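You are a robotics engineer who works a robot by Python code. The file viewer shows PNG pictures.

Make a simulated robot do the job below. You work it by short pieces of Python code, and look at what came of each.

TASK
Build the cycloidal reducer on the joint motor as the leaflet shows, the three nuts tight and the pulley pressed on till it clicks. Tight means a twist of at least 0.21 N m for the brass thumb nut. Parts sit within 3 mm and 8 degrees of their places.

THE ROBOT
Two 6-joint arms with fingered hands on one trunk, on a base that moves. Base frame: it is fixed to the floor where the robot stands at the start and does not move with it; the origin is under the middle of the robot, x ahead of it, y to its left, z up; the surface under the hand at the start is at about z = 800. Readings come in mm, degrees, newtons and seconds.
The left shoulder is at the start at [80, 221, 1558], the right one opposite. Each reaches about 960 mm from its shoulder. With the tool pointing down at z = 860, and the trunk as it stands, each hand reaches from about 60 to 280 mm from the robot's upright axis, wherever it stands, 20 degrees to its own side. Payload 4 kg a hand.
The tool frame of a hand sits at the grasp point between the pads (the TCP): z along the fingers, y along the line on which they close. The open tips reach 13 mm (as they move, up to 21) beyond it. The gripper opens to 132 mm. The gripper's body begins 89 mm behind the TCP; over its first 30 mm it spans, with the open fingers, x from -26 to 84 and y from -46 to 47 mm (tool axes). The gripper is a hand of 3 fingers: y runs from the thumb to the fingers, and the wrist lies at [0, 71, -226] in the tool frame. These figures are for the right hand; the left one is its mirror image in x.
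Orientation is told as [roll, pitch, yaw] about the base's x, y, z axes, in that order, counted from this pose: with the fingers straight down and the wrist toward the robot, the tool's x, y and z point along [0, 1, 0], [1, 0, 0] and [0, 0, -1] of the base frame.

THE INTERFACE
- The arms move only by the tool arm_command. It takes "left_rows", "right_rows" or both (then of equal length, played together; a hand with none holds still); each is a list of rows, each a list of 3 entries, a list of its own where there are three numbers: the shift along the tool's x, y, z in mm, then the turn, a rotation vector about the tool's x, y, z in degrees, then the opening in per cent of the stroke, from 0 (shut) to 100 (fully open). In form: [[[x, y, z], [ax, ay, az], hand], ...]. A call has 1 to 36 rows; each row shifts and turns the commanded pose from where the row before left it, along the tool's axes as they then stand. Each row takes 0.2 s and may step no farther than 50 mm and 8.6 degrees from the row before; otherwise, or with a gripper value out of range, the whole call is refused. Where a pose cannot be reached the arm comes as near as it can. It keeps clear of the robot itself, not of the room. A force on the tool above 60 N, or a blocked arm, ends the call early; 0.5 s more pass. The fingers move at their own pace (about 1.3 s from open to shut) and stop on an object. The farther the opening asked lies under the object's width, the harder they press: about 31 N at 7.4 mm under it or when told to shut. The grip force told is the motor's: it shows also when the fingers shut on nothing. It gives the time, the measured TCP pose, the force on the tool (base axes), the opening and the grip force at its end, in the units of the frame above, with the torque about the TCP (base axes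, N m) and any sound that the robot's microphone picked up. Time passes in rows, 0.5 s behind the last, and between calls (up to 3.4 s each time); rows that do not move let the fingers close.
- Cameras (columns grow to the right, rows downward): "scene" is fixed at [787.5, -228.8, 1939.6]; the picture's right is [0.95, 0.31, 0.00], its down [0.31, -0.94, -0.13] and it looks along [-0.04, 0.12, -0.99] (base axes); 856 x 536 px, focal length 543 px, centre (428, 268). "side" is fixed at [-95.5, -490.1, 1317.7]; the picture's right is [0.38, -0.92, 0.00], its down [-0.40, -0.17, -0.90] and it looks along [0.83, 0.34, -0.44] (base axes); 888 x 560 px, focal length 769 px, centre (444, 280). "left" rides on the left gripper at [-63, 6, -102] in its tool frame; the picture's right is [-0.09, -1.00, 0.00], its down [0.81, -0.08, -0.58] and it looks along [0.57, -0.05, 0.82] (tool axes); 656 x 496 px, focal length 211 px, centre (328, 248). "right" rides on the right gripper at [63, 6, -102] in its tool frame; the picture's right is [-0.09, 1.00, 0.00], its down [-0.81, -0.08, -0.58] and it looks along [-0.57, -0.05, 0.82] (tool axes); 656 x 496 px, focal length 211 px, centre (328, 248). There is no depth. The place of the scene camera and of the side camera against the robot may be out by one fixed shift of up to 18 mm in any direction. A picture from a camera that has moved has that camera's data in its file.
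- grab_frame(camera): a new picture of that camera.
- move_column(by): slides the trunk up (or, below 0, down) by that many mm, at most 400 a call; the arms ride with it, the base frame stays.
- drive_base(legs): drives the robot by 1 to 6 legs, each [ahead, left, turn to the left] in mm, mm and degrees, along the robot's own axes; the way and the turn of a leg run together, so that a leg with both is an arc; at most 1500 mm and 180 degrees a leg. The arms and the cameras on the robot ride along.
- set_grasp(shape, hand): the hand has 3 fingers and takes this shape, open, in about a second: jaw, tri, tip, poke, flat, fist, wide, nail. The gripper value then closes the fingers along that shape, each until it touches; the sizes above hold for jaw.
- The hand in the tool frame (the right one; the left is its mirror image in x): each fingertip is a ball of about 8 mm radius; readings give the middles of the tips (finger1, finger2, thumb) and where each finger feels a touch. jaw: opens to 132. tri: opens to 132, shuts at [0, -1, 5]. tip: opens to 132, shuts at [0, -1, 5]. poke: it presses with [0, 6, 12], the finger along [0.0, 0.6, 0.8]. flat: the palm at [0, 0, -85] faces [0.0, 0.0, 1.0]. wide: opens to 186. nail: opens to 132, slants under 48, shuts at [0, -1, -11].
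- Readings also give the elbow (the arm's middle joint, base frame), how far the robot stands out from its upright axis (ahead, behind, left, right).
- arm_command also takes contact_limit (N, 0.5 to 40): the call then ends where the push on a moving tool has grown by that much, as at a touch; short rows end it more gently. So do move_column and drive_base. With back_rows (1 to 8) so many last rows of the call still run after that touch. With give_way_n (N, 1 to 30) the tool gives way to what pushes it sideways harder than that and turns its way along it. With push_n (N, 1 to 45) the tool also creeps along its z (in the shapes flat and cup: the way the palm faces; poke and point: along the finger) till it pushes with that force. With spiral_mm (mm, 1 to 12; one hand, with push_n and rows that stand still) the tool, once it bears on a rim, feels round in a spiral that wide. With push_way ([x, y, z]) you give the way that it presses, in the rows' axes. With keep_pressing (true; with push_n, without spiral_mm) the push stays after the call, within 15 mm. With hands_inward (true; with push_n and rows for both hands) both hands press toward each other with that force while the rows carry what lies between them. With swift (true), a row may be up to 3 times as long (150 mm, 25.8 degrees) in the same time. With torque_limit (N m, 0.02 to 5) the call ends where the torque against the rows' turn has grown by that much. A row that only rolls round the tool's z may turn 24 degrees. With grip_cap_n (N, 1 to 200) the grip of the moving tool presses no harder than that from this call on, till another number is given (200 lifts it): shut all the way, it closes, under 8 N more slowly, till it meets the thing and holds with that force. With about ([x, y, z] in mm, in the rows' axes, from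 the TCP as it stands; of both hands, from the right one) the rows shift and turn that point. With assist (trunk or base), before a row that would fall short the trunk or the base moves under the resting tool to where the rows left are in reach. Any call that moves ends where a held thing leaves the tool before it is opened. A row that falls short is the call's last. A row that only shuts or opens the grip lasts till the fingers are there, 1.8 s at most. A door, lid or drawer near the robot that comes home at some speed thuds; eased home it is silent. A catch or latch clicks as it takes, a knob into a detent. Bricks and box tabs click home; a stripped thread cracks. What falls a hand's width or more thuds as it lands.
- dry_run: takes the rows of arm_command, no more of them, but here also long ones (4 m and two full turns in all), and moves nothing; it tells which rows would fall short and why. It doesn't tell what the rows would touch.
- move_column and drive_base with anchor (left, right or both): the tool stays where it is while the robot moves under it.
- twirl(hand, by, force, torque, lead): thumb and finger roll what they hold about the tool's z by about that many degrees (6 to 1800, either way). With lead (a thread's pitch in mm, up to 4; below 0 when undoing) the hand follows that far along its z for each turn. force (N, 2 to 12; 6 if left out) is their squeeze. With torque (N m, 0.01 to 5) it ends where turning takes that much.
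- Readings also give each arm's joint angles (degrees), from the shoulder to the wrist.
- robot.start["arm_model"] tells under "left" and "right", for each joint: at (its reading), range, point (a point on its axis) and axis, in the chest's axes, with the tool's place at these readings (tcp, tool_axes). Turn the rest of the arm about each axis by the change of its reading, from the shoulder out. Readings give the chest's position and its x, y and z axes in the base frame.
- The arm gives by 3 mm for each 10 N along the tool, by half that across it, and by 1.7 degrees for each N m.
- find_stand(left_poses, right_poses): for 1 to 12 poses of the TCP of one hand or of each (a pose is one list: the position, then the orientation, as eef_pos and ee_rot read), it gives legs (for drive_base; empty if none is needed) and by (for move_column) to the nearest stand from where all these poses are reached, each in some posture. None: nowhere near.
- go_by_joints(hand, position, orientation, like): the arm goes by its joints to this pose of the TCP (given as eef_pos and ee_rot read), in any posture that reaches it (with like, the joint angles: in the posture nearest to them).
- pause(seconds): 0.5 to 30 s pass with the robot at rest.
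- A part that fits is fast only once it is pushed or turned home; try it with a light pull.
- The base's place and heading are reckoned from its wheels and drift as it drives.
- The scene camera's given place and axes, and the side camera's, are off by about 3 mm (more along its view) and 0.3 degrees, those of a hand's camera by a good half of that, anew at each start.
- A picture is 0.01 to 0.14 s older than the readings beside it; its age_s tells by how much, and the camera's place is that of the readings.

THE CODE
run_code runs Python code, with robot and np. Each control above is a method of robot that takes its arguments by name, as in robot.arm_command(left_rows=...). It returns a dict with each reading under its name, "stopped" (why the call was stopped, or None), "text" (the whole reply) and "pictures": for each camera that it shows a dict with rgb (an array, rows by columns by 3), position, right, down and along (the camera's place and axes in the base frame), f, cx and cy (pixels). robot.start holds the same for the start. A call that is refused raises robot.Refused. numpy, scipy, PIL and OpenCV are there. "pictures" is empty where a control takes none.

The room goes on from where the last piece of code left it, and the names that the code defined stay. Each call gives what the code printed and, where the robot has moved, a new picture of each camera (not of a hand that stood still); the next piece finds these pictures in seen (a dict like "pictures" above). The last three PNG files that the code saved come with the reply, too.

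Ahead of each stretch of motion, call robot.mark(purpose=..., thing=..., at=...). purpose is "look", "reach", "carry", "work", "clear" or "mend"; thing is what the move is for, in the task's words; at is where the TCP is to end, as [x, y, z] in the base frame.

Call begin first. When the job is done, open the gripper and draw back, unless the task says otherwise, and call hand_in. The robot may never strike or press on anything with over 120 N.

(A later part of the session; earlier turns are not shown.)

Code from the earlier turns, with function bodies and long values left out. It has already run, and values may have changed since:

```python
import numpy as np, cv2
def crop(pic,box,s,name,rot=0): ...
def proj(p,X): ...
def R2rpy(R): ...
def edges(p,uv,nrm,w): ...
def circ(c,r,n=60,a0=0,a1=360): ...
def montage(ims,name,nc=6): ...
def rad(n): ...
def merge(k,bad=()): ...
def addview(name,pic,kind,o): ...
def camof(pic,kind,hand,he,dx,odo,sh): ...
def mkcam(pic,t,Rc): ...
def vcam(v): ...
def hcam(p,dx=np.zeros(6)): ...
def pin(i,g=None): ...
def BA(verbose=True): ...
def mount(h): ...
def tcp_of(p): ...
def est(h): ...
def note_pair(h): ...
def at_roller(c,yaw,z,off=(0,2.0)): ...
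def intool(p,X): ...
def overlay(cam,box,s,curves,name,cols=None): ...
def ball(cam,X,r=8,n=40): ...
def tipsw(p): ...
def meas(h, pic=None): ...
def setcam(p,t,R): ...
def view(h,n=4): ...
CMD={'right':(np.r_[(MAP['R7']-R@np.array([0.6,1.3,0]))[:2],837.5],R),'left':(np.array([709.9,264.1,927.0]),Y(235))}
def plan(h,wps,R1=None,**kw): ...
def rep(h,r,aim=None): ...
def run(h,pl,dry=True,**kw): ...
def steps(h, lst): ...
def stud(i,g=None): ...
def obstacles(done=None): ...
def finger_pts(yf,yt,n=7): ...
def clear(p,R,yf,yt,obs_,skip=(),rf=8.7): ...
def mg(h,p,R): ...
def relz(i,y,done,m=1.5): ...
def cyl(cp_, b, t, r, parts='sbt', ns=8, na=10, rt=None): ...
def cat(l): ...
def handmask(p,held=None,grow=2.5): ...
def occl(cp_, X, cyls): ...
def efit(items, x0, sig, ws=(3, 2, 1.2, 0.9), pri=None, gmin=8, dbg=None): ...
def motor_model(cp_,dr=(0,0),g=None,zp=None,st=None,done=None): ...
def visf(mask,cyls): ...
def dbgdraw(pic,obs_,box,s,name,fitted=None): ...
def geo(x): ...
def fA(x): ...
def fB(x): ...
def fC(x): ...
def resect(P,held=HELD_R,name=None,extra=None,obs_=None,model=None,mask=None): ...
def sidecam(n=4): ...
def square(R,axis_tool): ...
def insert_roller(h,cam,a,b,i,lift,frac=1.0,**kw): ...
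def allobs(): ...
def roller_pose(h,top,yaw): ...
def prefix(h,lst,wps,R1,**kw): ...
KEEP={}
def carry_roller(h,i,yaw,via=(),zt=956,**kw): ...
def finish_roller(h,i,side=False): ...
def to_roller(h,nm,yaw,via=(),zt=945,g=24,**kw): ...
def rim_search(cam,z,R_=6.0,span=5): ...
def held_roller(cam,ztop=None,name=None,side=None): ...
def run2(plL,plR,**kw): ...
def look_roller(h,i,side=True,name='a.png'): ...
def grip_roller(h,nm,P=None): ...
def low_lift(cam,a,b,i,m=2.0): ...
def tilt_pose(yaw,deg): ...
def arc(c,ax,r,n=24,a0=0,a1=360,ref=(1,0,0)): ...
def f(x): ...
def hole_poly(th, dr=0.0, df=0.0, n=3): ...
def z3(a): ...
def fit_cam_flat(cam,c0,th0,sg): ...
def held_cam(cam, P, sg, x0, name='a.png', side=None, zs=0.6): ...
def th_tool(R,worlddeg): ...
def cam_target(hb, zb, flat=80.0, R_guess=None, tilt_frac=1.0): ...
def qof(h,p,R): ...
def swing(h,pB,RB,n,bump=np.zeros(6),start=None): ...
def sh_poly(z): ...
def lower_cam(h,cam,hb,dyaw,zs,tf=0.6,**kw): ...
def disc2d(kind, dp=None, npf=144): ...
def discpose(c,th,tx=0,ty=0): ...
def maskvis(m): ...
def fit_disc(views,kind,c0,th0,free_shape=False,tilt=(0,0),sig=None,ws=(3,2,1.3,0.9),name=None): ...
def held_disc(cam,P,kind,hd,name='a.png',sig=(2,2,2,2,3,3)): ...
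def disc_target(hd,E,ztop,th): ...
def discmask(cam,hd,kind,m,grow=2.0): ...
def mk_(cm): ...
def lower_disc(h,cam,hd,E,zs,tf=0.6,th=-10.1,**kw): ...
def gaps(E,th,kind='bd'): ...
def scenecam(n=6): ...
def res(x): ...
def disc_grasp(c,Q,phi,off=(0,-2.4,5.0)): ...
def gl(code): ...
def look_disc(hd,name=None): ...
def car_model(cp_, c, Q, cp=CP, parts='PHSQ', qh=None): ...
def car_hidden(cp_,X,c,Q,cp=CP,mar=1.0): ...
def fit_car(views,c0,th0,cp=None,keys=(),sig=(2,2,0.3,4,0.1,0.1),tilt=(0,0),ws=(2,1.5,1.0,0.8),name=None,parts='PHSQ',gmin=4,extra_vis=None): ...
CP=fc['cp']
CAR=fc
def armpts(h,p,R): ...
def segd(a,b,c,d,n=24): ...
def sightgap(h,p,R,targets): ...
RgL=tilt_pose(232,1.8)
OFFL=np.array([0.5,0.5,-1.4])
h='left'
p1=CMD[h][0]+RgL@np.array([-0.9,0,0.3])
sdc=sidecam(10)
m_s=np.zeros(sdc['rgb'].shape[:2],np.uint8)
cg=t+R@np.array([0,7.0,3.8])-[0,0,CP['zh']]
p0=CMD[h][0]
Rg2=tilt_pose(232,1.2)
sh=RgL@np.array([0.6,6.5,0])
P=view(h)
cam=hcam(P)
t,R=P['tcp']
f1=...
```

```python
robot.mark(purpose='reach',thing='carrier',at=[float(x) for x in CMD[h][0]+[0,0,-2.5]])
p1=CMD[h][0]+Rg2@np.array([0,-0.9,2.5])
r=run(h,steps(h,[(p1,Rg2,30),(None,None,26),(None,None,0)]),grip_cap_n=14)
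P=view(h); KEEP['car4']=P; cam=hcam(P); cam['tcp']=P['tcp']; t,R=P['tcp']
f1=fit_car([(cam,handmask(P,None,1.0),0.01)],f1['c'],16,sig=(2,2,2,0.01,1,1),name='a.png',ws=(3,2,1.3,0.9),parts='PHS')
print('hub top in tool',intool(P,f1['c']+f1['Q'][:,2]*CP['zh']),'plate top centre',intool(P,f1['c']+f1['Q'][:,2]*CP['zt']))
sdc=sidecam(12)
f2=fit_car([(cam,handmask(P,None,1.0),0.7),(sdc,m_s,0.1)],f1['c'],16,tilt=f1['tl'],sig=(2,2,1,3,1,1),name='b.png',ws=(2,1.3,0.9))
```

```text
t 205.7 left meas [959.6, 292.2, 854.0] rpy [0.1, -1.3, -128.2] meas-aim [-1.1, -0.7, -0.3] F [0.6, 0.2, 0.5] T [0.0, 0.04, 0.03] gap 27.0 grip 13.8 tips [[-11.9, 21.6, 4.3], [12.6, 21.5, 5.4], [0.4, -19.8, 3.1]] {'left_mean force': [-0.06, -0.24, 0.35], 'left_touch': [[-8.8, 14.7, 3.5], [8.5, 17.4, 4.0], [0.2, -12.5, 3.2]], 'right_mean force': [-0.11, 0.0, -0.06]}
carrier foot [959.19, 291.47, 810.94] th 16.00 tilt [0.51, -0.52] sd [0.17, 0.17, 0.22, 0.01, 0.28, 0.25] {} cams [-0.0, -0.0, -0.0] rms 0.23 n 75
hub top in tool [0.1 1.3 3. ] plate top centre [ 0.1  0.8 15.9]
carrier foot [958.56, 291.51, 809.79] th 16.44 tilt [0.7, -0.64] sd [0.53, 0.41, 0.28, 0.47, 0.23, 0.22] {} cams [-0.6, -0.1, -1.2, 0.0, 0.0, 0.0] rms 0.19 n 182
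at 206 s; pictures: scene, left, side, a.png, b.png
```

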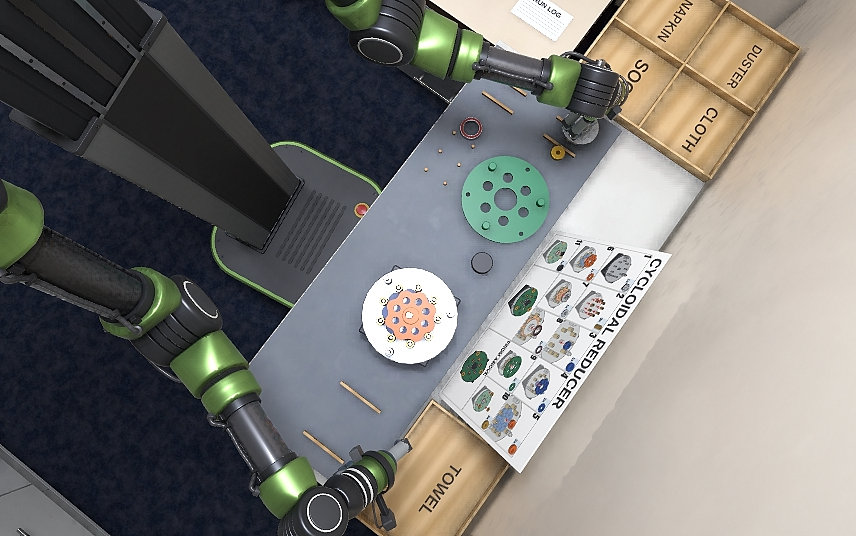

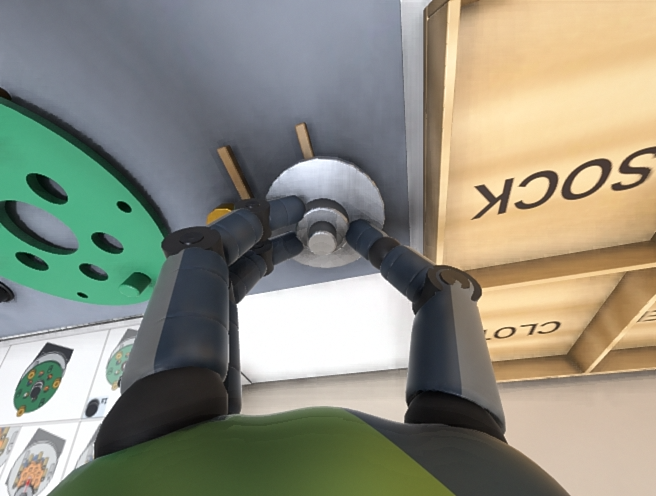

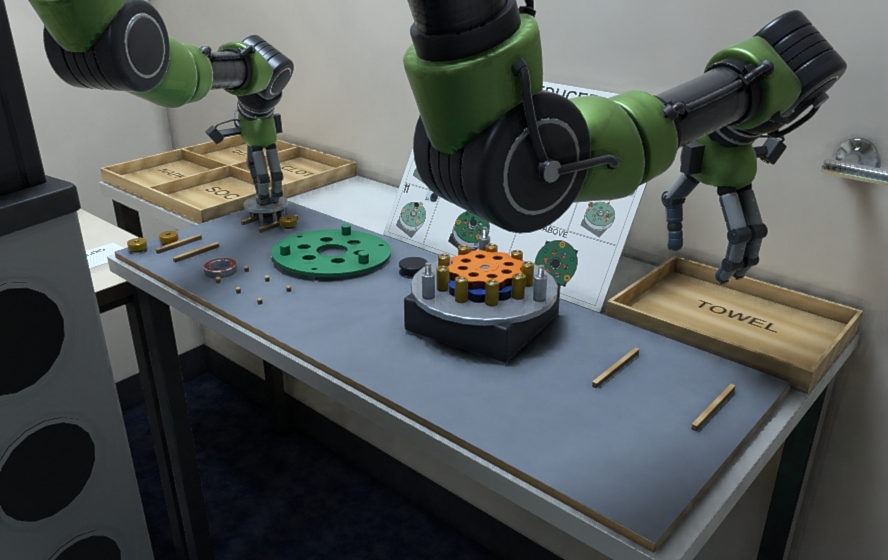

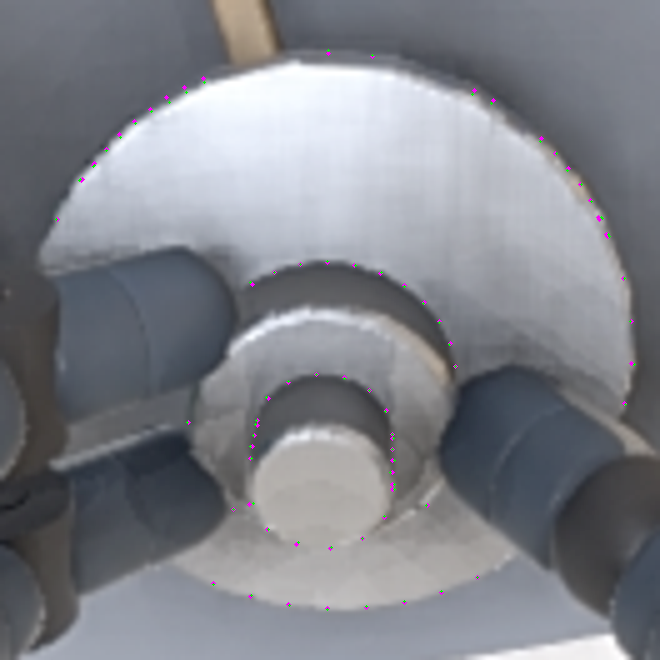

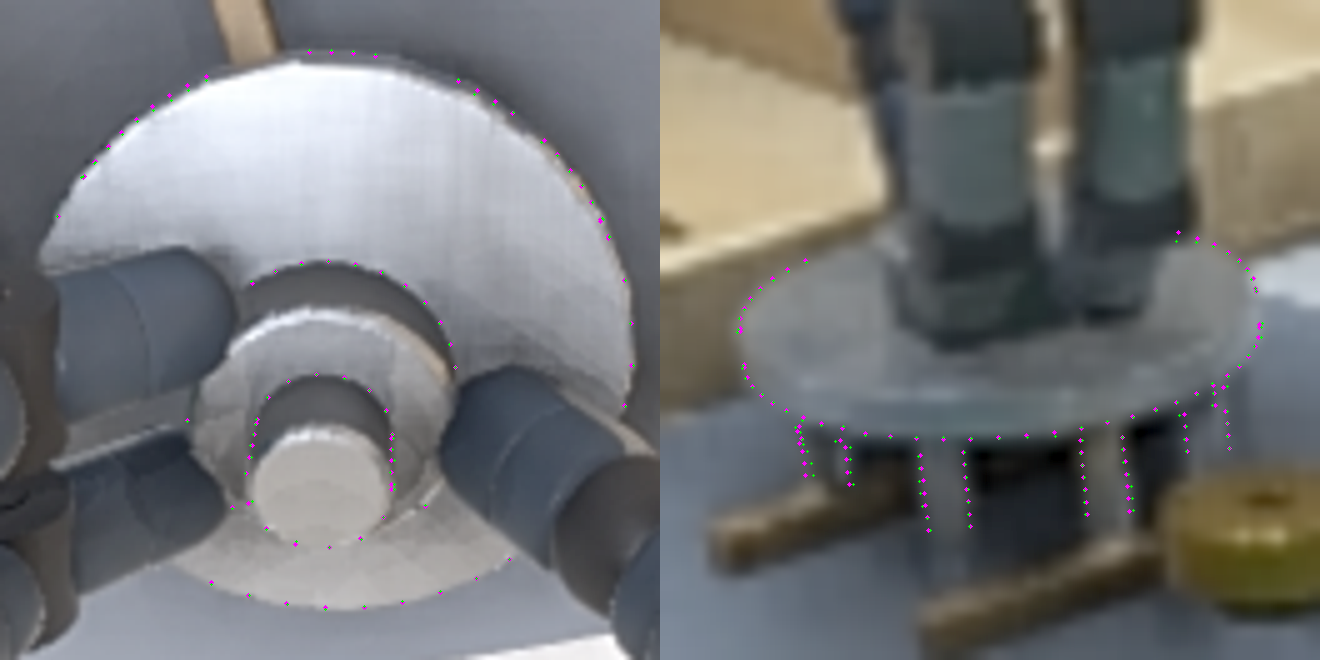

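```python
t,R=P['tcp']
hc=dict(c=R.T@(f1['c']-t),Q=R.T@discpose([0,0,0],16.4,*f1['tl'])[1])
print(hc['c'],np.degrees(hc['Q'][:2,2]))
ue=np.array([np.cos(np.radians(-10)),np.sin(np.radians(-10))])
CC=np.array([744.2,-193.5])
def car_target(hc,E,zf,th=-10.6):
    R=discpose([0,0,0],th)[1]@hc['Q'].T; return np.r_[E,zf]-R@hc['c'],R
pt,Rt=car_target(hc,CC+1.0*ue,897.5); pt=pt-OFFL; print(pt,R2rpy(Rt),mg(h,pt,Rt))
p0=CMD[h][0]; zc=pt[2]+30
pl=plan(h,[np.r_[p0[:2],905],np.r_[pt[:2]+(p0[:2]-pt[:2])*0.3,zc],np.r_[pt[:2],zc],pt],Rt,fillet=[30,60,16],rot_win=(0.15,0.8),vmax=240,acc=260)
for p,R,g in pl[0]:
    Xd=np.vstack([p+(hc['c']+circ(np.zeros(3),33,24)@hc['Q'].T)@R.T,p+(hc['c']+circ([0,0,20.6],37.5,24)@hc['Q'].T)@R.T])
    dmin=min((round(np.hypot(np.maximum(np.linalg.norm(Xd[:,:2]-c,axis=1)-r_,0),np.maximum(Xd[:,2]-z1,0)).min(),1),nm) for c,r_,z0,z1,nm in allobs())
    print(np.round(p,1),round(g),'mg %.1f'%mg(h,p,R),dmin)
```

```text
[ 0.1 -0.1 43.1] [0. 2.]
[ 745.9 -193.5  941.9] [   0.    -2.  -155.2] 23.878441503605913
[960.7 293.  858.2] 0 mg 49.6 (np.float64(21.1), 'nC')
[960.7 293.  869.6] 0 mg 48.2 (np.float64(23.7), 'nC')
[959.7 290.9 887.3] 0 mg 46.4 (np.float64(27.7), 'nC')
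[953.3 276.4 904.4] 0 mg 44.8 (np.float64(35.2), 'nC')
[942.3 251.3 913.2] 0 mg 44.4 (np.float64(43.5), 'nC')
[929.1 221.5 919.1] 0 mg 43.9 (np.float64(51.4), 'nC')
[914.5 188.4 925.5] 0 mg 41.3 (np.float64(56.2), 'cov')
[898.9 153.  932.5] 0 mg 38.6 (np.float64(55.9), 'k2')
[882.4 115.7 939.8] 0 mg 35.8 (np.float64(63.1), 'k2')
[865.5  77.5 947.4] 0 mg 33.1 (np.float64(69.9), 'k3')
[848.5  38.8 955. ] 0 mg 30.3 (np.float64(76.2), 'k3')
[831.6   0.6 962.4] 0 mg 27.7 (np.float64(83.5), 'k3')
[815.  -36.9 967.8] 0 mg 25.5 (np.float64(70.5), 'motor')
[799.2 -72.9 970.7] 0 mg 23.9 (np.float64(48.9), 'q2')
[ 784.3 -106.4  971.8] 0 mg 22.7 (np.float64(30.9), 'q2')
[ 771.  -136.7  971.9] 0 mg 21.9 (np.float64(25.9), 't1')
[ 759.3 -163.2  971.9] 0 mg 21.2 (np.float64(29.1), 't1')
[ 749.7 -184.9  971. ] 0 mg 20.4 (np.float64(30.5), 'q2')
[ 745.9 -193.4  957.3] 0 mg 21.9 (np.float64(20.7), 'q5')
[ 745.9 -193.5  945.9] 0 mg 23.4 (np.float64(13.7), 'q5')
[ 745.9 -193.5  941.9] 0 mg 23.9 (np.float64(12.9), 'q5')
at 206 s; pictures: none, as the robot has not moved
```

```python
robot.mark(purpose='carry',thing='carrier',at=[float(x) for x in pt-[0,0,26]])
r=run(h,pl)
def carmask(cam,hc,m,grow=2.0):
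    t,R=cam['tcp']
    for z,r_ in ((0,33.5),(20.6,37.5),(27.2,37.5),(40,16),(52,8)):
        cv2.fillConvexPoly(m,proj(cam,t+(hc['c']+circ([0,0,z],r_+grow,32)@hc['Q'].T)@R.T).astype(np.int32),1)
    return m
def world_of(cam,hc):
    t,R=cam['tcp']; Qw=R@hc['Q']; return t+R@hc['c'],np.degrees(np.arctan2(Qw[1,0],Qw[0,0])),np.degrees([-Qw[1,2],Qw[0,2]])
P=view(h); KEEP['car5']=P; cam=hcam(P); cam['tcp']=P['tcp']
cam=resect(P,mask=carmask(cam,hc,handmask(P,None),3),name='b.png')
cw,th,tl=world_of(cam,hc); print(cw,th,tl)
f1=fit_car([(cam,handmask(P,None,1.0),0.01)],cw,th,tilt=tl,sig=(2,2,2,0.01,2,2),name='a.png',ws=(3,2,1.3,0.9),parts='PHS')
sd=sidecam(10); crop(sd,(425,200,555,320),9,'c.png')
```

```text
t 210.9 left meas [744.7, -193.2, 944.1] rpy [0.3, -2.3, -155.3] meas-aim [-1.2, 0.3, 2.2] F [0.8, -0.6, -1.3] T [-0.03, -0.01, 0.05] gap 26.5 grip 14.4 tips [[-12.2, 20.1, 5.0], [11.6, 20.1, 5.3], [0.4, -19.8, 3.1]] {'left_touch': [[-9.1, 16.2, 5.1], [7.6, 17.1, 5.1], [0.1, -14.5, 2.7]]}
resect [-0.01, -0.02, -1.61, 0.08, 0.04, -0.05, -0.08, -0.03] sd [0.24, 0.23, 0.19] rms 0.17 n 209 tcp [744.62, -193.07, 942.43] rpy [0.21, -2.28, -155.37] tcp-cmd [-1.28, 0.43, 0.49]
[ 743.3 -194.   899.4] -10.74712632806626 [-0.3  0.2]
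carrier foot [743.7, -195.19, 897.54] th -10.75 tilt [-1.16, -0.11] sd [0.18, 0.17, 0.22, 0.01, 0.28, 0.29] {} cams [-0.0, 0.0, 0.0] rms 0.24 n 79
at 211 s; pictures: scene, left, side, b.png, a.png, c.png
```

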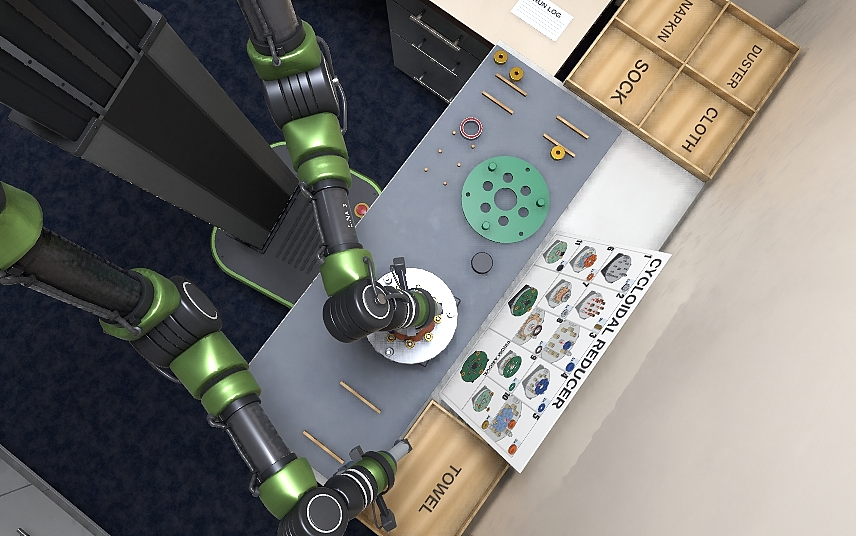

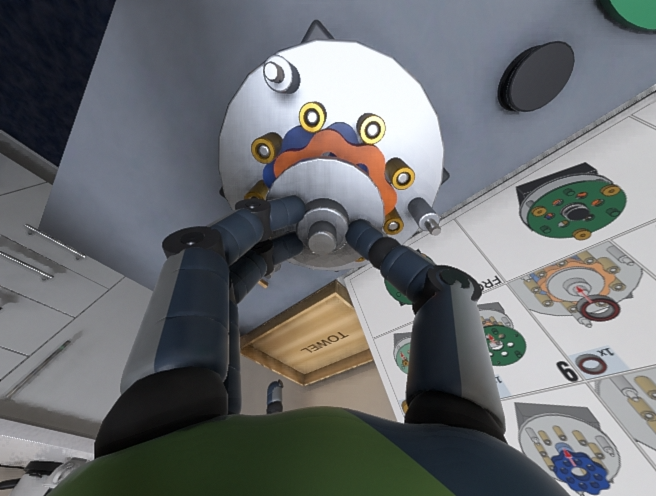

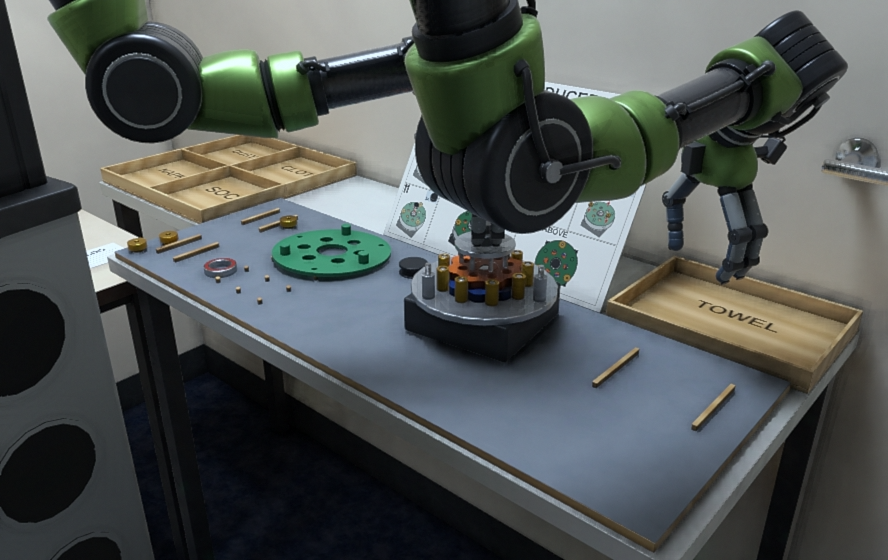

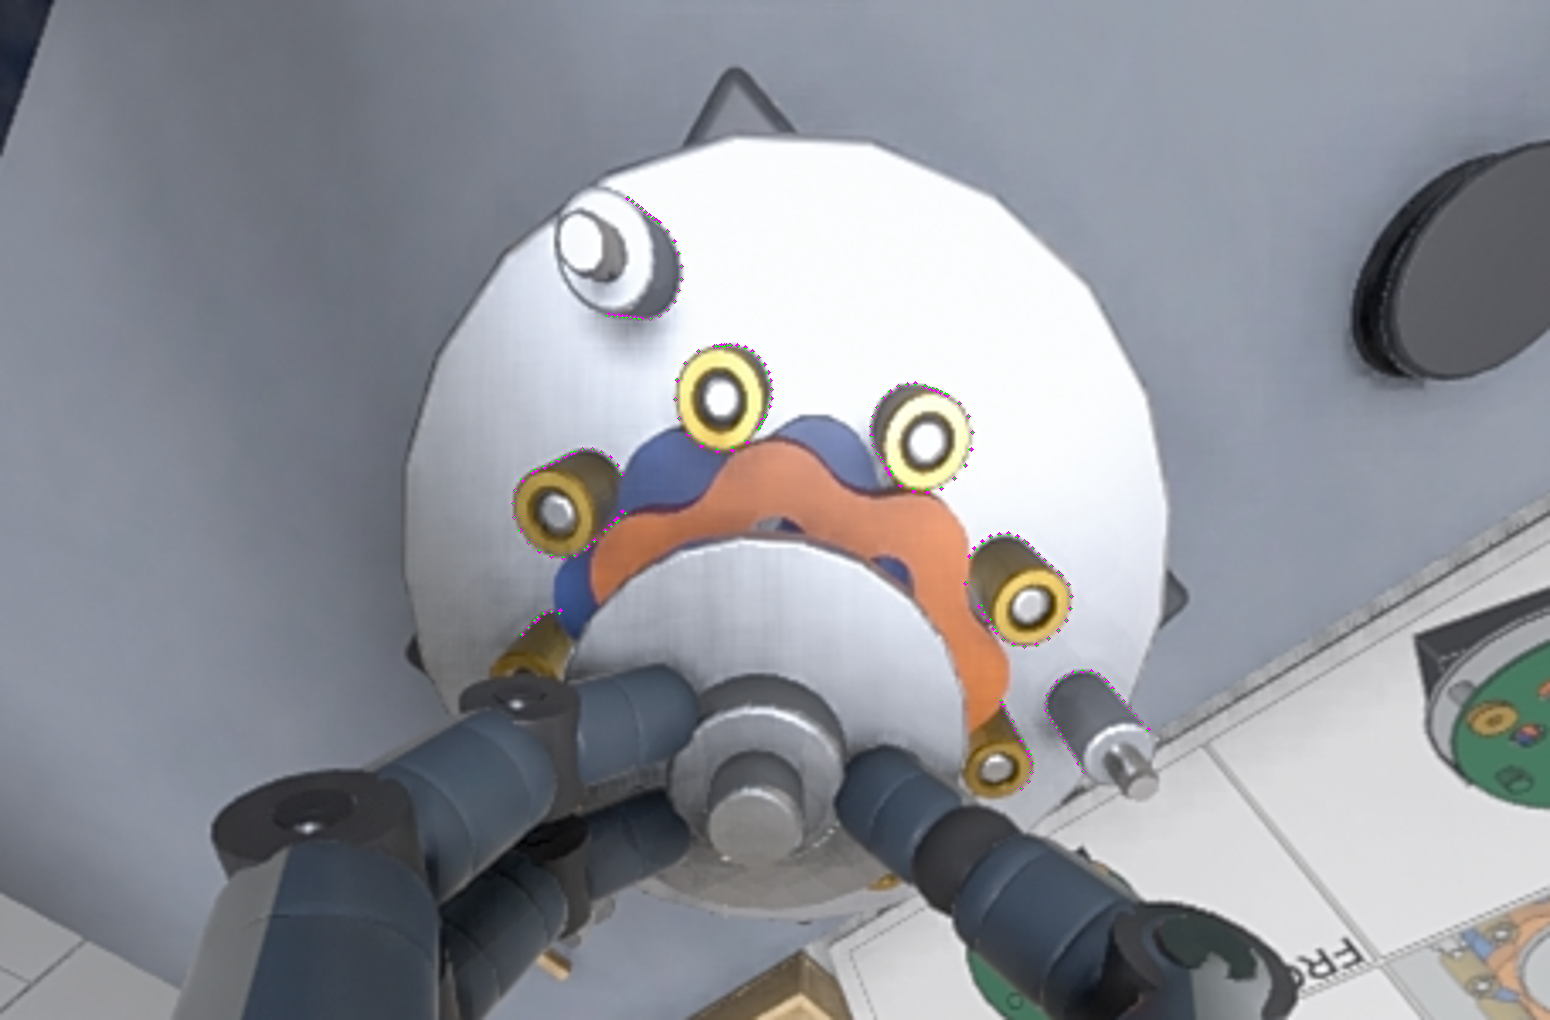

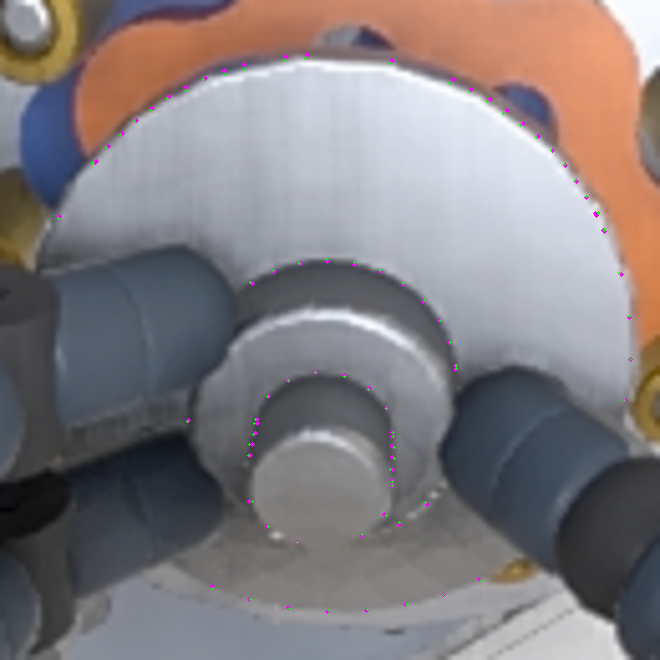

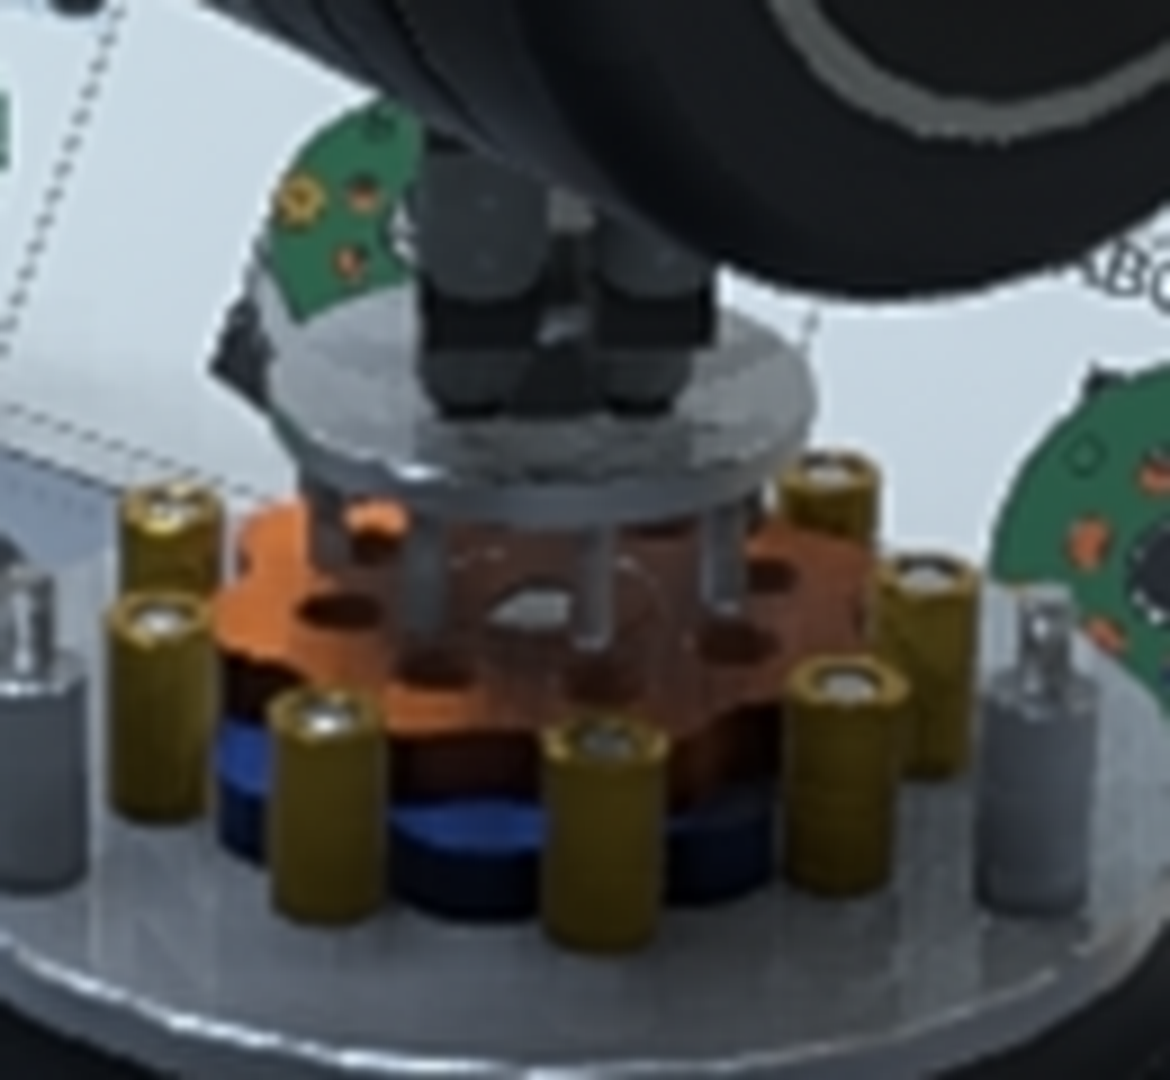

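```python
def side_mask_car(sd,c,Q):
    m=np.zeros(sd['rgb'].shape[:2],np.uint8)
    u,v=proj(sd,c+Q[:,2]*CP['zt'])
    m[:int(v+4),int(u-15):int(u+21)]=1; m[:int(v-12),:]=1
    return m
m_s=side_mask_car(sd,f1['c'],f1['Q'])
f2=fit_car([(cam,handmask(P,None,1.0),0.15),(sd,m_s,0.1)],f1['c']+[0,0,0.8],th,tilt=f1['tl'],sig=(2,2,2,3,2,2),name='a.png',ws=(2,1.3,0.9,0.8))
f3=fit_car([(sd,m_s,0.1)],f2['c'],f2['th'],tilt=f2['tl'],sig=(0.2,2,2,3,2,2),name='b.png',ws=(1.3,0.9,0.8),parts='PQ')
# pin feet
Xf=np.vstack([circ(f2['c']+f2['Q']@np.array([30*np.cos(k*np.pi/4),30*np.sin(k*np.pi/4),0]),3,16) for k in range(8)])
Xh=np.vstack([circ(np.r_[747.65,-194.1,891.65]+30*np.array([np.cos(np.radians(34.45+45*k)),np.sin(np.radians(34.45+45*k)),0]),6.62,24) for k in range(8)])
overlay(sd,(450,230,520,290),20,[Xf,Xh],'c.png',cols=[(255,0,255),(0,255,0)])
```

```text
carrier foot [743.12, -193.54, 899.73] th -10.91 tilt [-0.01, 0.05] sd [0.21, 0.15, 0.16, 0.41, 0.21, 0.21] {} cams [0.0, 0.0, 0.0, -0.0, -0.0, -0.0] rms 0.16 n 176
carrier foot [743.11, -193.35, 899.83] th -10.58 tilt [0.16, 0.16] sd [0.2, 0.2, 0.22, 0.43, 0.29, 0.31] {} cams [0.0, -0.0, -0.0] rms 0.14 n 100
at 211 s; pictures: a.png, b.png, c.png
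```

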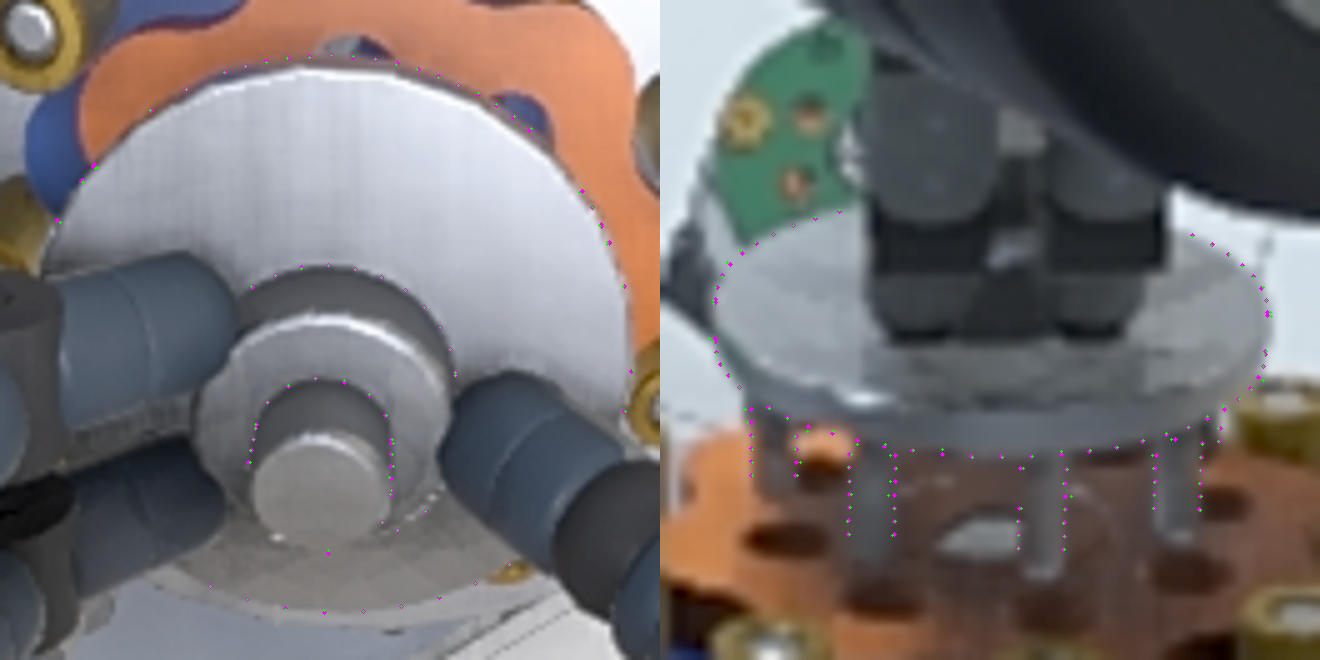

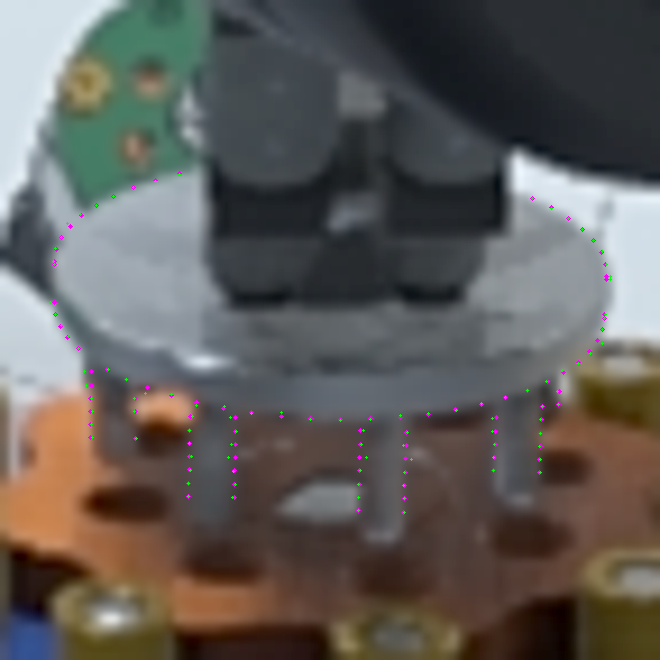

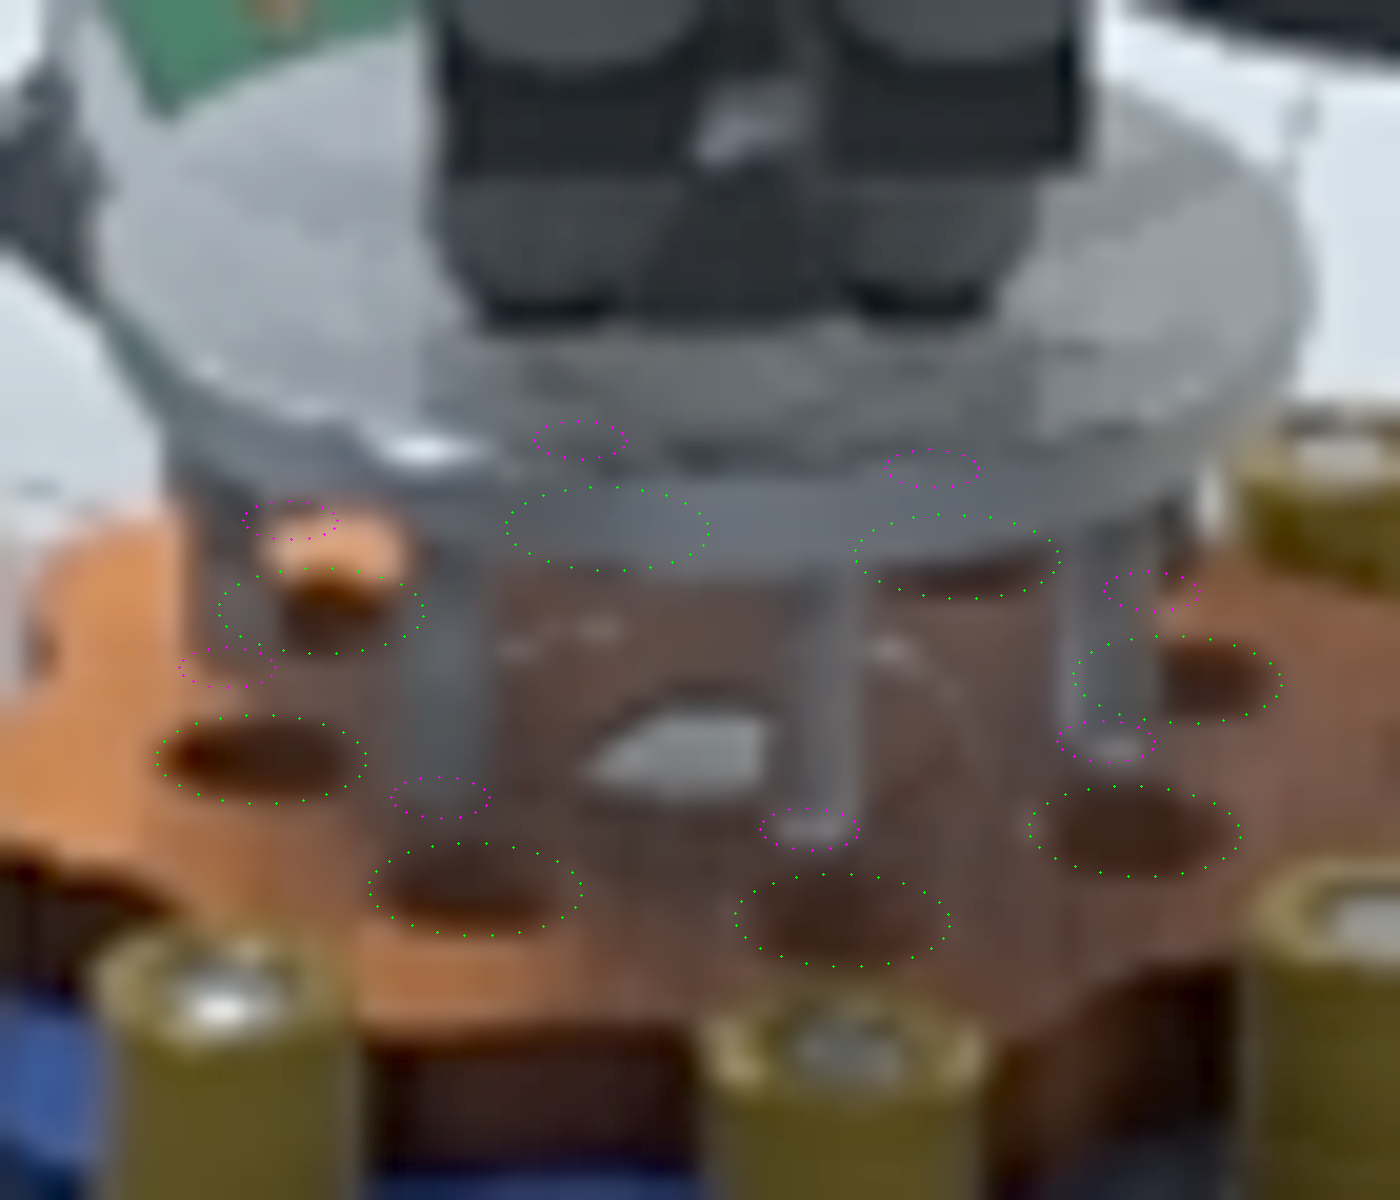

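```python
cw=np.array([743.15,-193.45,899.75]); t,R=cam['tcp']
hc=dict(c=R.T@(cw-t),Q=R.T@discpose([0,0,0],-10.75,0.05,0.1)[1])
p0,Rc=CMD[h]
path=[(744.2,-193.55,898.5),(745.1,-193.7,896.3),(745.2,-193.7,893.6),(745.2,-193.7,891),(745.2,-193.7,888),(744.8,-193.65,885),(744.3,-193.55,882.6),(744.1,-193.5,881),(744.1,-193.5,879.6),(744.1,-193.5,878.2),(744.1,-193.5,876.5),(744.1,-193.5,874.5)]
r=run(h,steps(h,[(p0+np.array(q)-cw,Rc,0) for q in path]),contact_limit=3.5)
def look_car(hc,name=None):
    P=view(h); cam=hcam(P); cam['tcp']=P['tcp']
    cam=resect(P,mask=carmask(cam,hc,handmask(P,None),3))
    cw,th,tl=world_of(cam,hc); print('by hand pose',np.round(cw,2),round(th,2),np.round(tl,2))
    sd=sidecam(10); m_s=side_mask_car(sd,cw,discpose(cw,th,*tl)[1])
    ev=lambda cm,X:(X[:,2]>892.5)&~occl(cm['position'],X,obstacles()[:-1])
    f2=fit_car([(cam,handmask(P,None,1.0),0.15),(sd,m_s,0.1)],cw,th,tilt=tl,sig=(1,1,1,1,1,1),name=name,ws=(1.5,1.1,0.9,0.8),extra_vis=ev)
    crop(sd,(425,200,555,320),8,'c.png')
    return P,cam,f2
P,cam,f2=look_car(hc,'a.png')
```

```text
t 213.0 left meas [745.5, -192.4, 930.5] rpy [0.4, -2.3, -155.3] meas-aim [-1.4, 1.2, 13.8] F [-0.3, -0.9, 2.3] T [-0.01, 0.03, 0.06] gap 13.7 grip 5.4 tips [[-12.5, 10.8, 3.2], [10.7, 12.7, 4.2], [-0.7, -11.0, 1.9]] STOP stopped in row 8 (left hand): the force on the tool changed by as much as was asked; the commanded pose now lies on the row's line, as far along as the tool got {'left_touch': [None, [7.3, 9.5, 8.7], None], 'stopped in row 8 (left hand)': "the force on the tool changed by as much as was asked; the commanded pose now lies on the row's line, as far along as the tool got"}
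resect [0.6, 0.03, -0.49, 0.05, 0.04, -0.03, -0.1, -0.06] sd [0.22, 0.21, 0.17] rms 0.19 n 224 tcp [745.95, -192.29, 929.92] rpy [0.33, -2.29, -155.35] tcp-cmd [0.49, 0.11, -0.57]
by hand pose [ 744.5 -192.7  887.2] -10.72 [-0.1  0.1]
carrier foot [743.85, -192.64, 886.93] th -11.44 tilt [-0.12, 0.03] sd [0.25, 0.21, 0.2, 0.68, 0.33, 0.37] {} cams [0.0, 0.0, 0.0, 0.0, -0.0, 0.0] rms 0.27 n 106
at 213 s; pictures: scene, left, side, a.png, c.png
```

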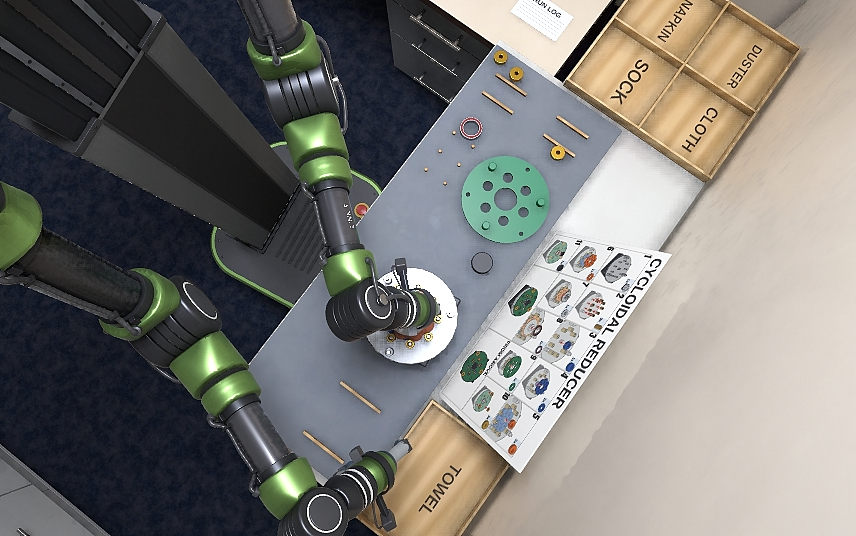

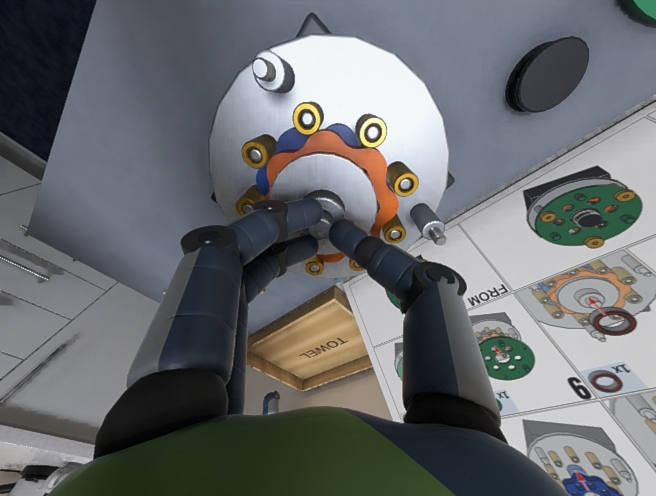

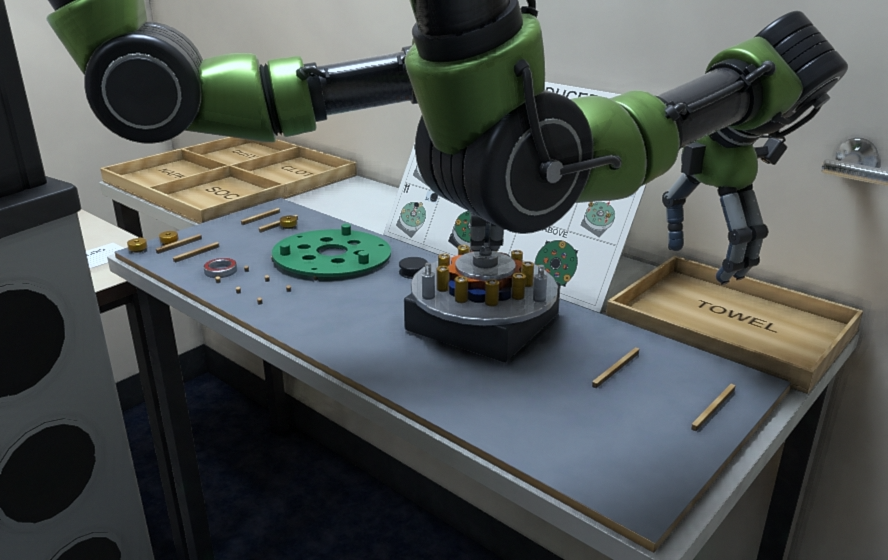

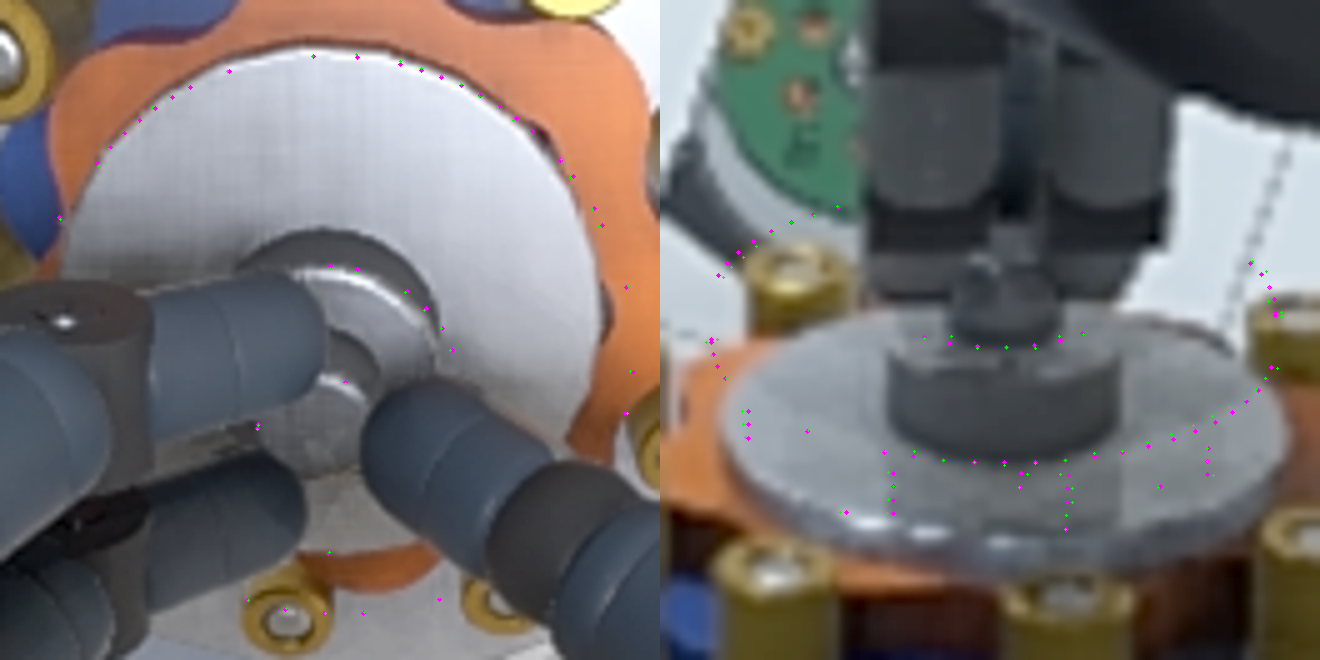

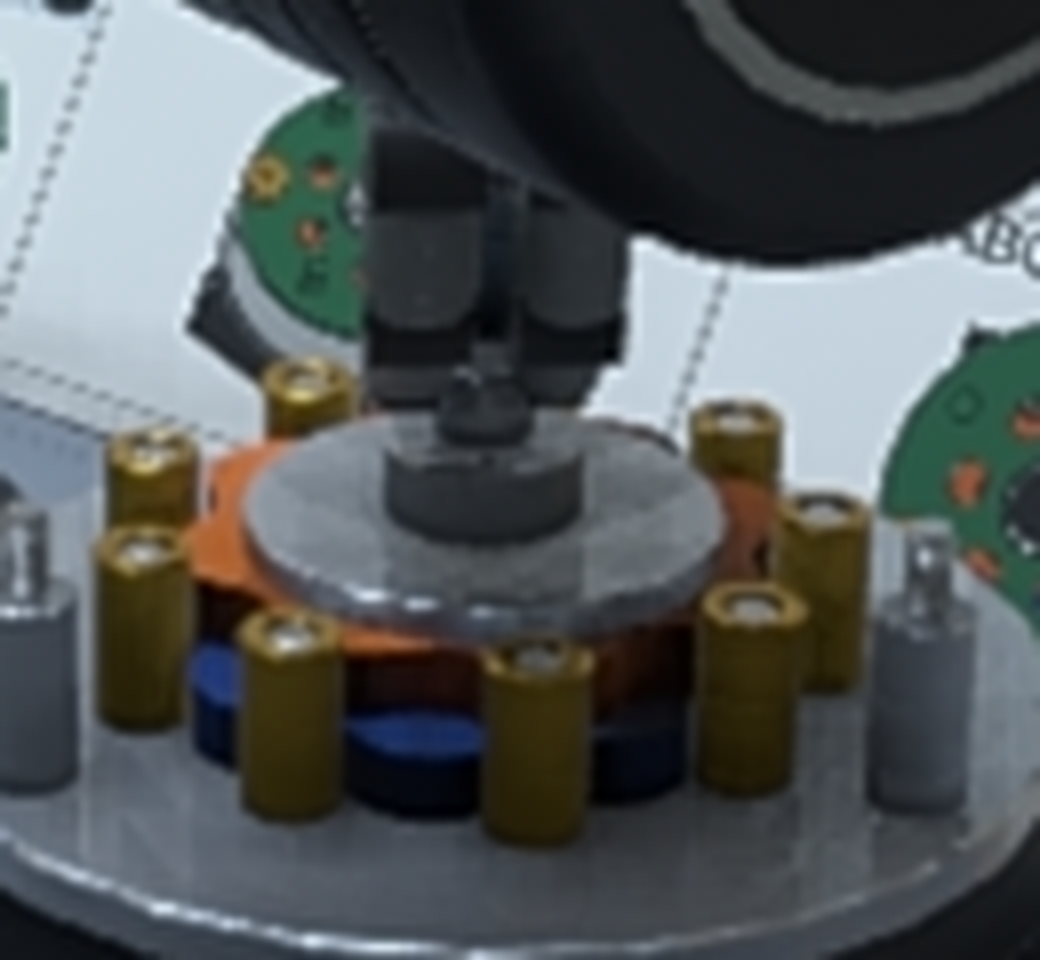

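```python
sd=sidecam(12); cw=np.array([744.2,-193.5,871.0]); Qw=discpose(cw,-10.6)[1]
m_s=np.zeros(sd['rgb'].shape[:2],np.uint8); m_s[:252,468:506]=1
ev=lambda cm,X:(X[:,2]>891.0)&~occl(cm['position'],X,obstacles()[:-1])
t,R=cam['tcp']; hcs=dict(c=R.T@(cw-t),Q=R.T@Qw)
cam=resect(P,mask=carmask(cam,hcs,handmask(P,None),3))
f2=fit_car([(cam,handmask(P,None,1.0),0.15),(sd,m_s,0.1)],cw,-10.6,sig=(1,1,2,0.01,1,1),name='a.png',ws=(2,1.3,0.9,0.8),extra_vis=ev,parts='PHS')
print('plate bottom',f2['c'][2]+CP['zb'],'plate top',f2['c'][2]+CP['zt'],'hub top',f2['c'][2]+CP['zh'],'shaft top',f2['c'][2]+CP['zs'])
print(r['text'][:300])
```

```text
resect [0.59, 0.03, -0.5, 0.05, 0.04, -0.04, -0.11, -0.06] sd [0.22, 0.21, 0.17] rms 0.19 n 233 tcp [745.94, -192.29, 929.91] rpy [0.33, -2.28, -155.35] tcp-cmd [0.48, 0.1, -0.57]
carrier foot [743.67, -194.43, 870.56] th -10.60 tilt [0.08, -0.73] sd [0.25, 0.18, 0.18, 0.01, 0.28, 0.37] {} cams [0.0, 0.0, 0.1, -0.0, -0.0, -0.0] rms 0.16 n 106
plate bottom 891.1723925498108 plate top 897.7735724725258 hub top 910.6091582217923 shaft top 922.535516645635
time_s: 213.0
left_eef_pos: [745.9, -193.4, 930.2]
left_ee_rot: [0.4, -2.2, -155.3]
left_ft_force: [-0.3, -0.9, 2.3]
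left_wrist_torque: [-0.01, 0.03, 0.06]
left_finger_gap: 13.7
left_gripper_force: 5.4
left_shape: jaw
left_fingertips: [[-12.5, 10.8, 3.2], [10.7, 12.7, 4.2], [-0.7, -11.0, 1.9]]
left_
at 213 s; pictures: a.png
```

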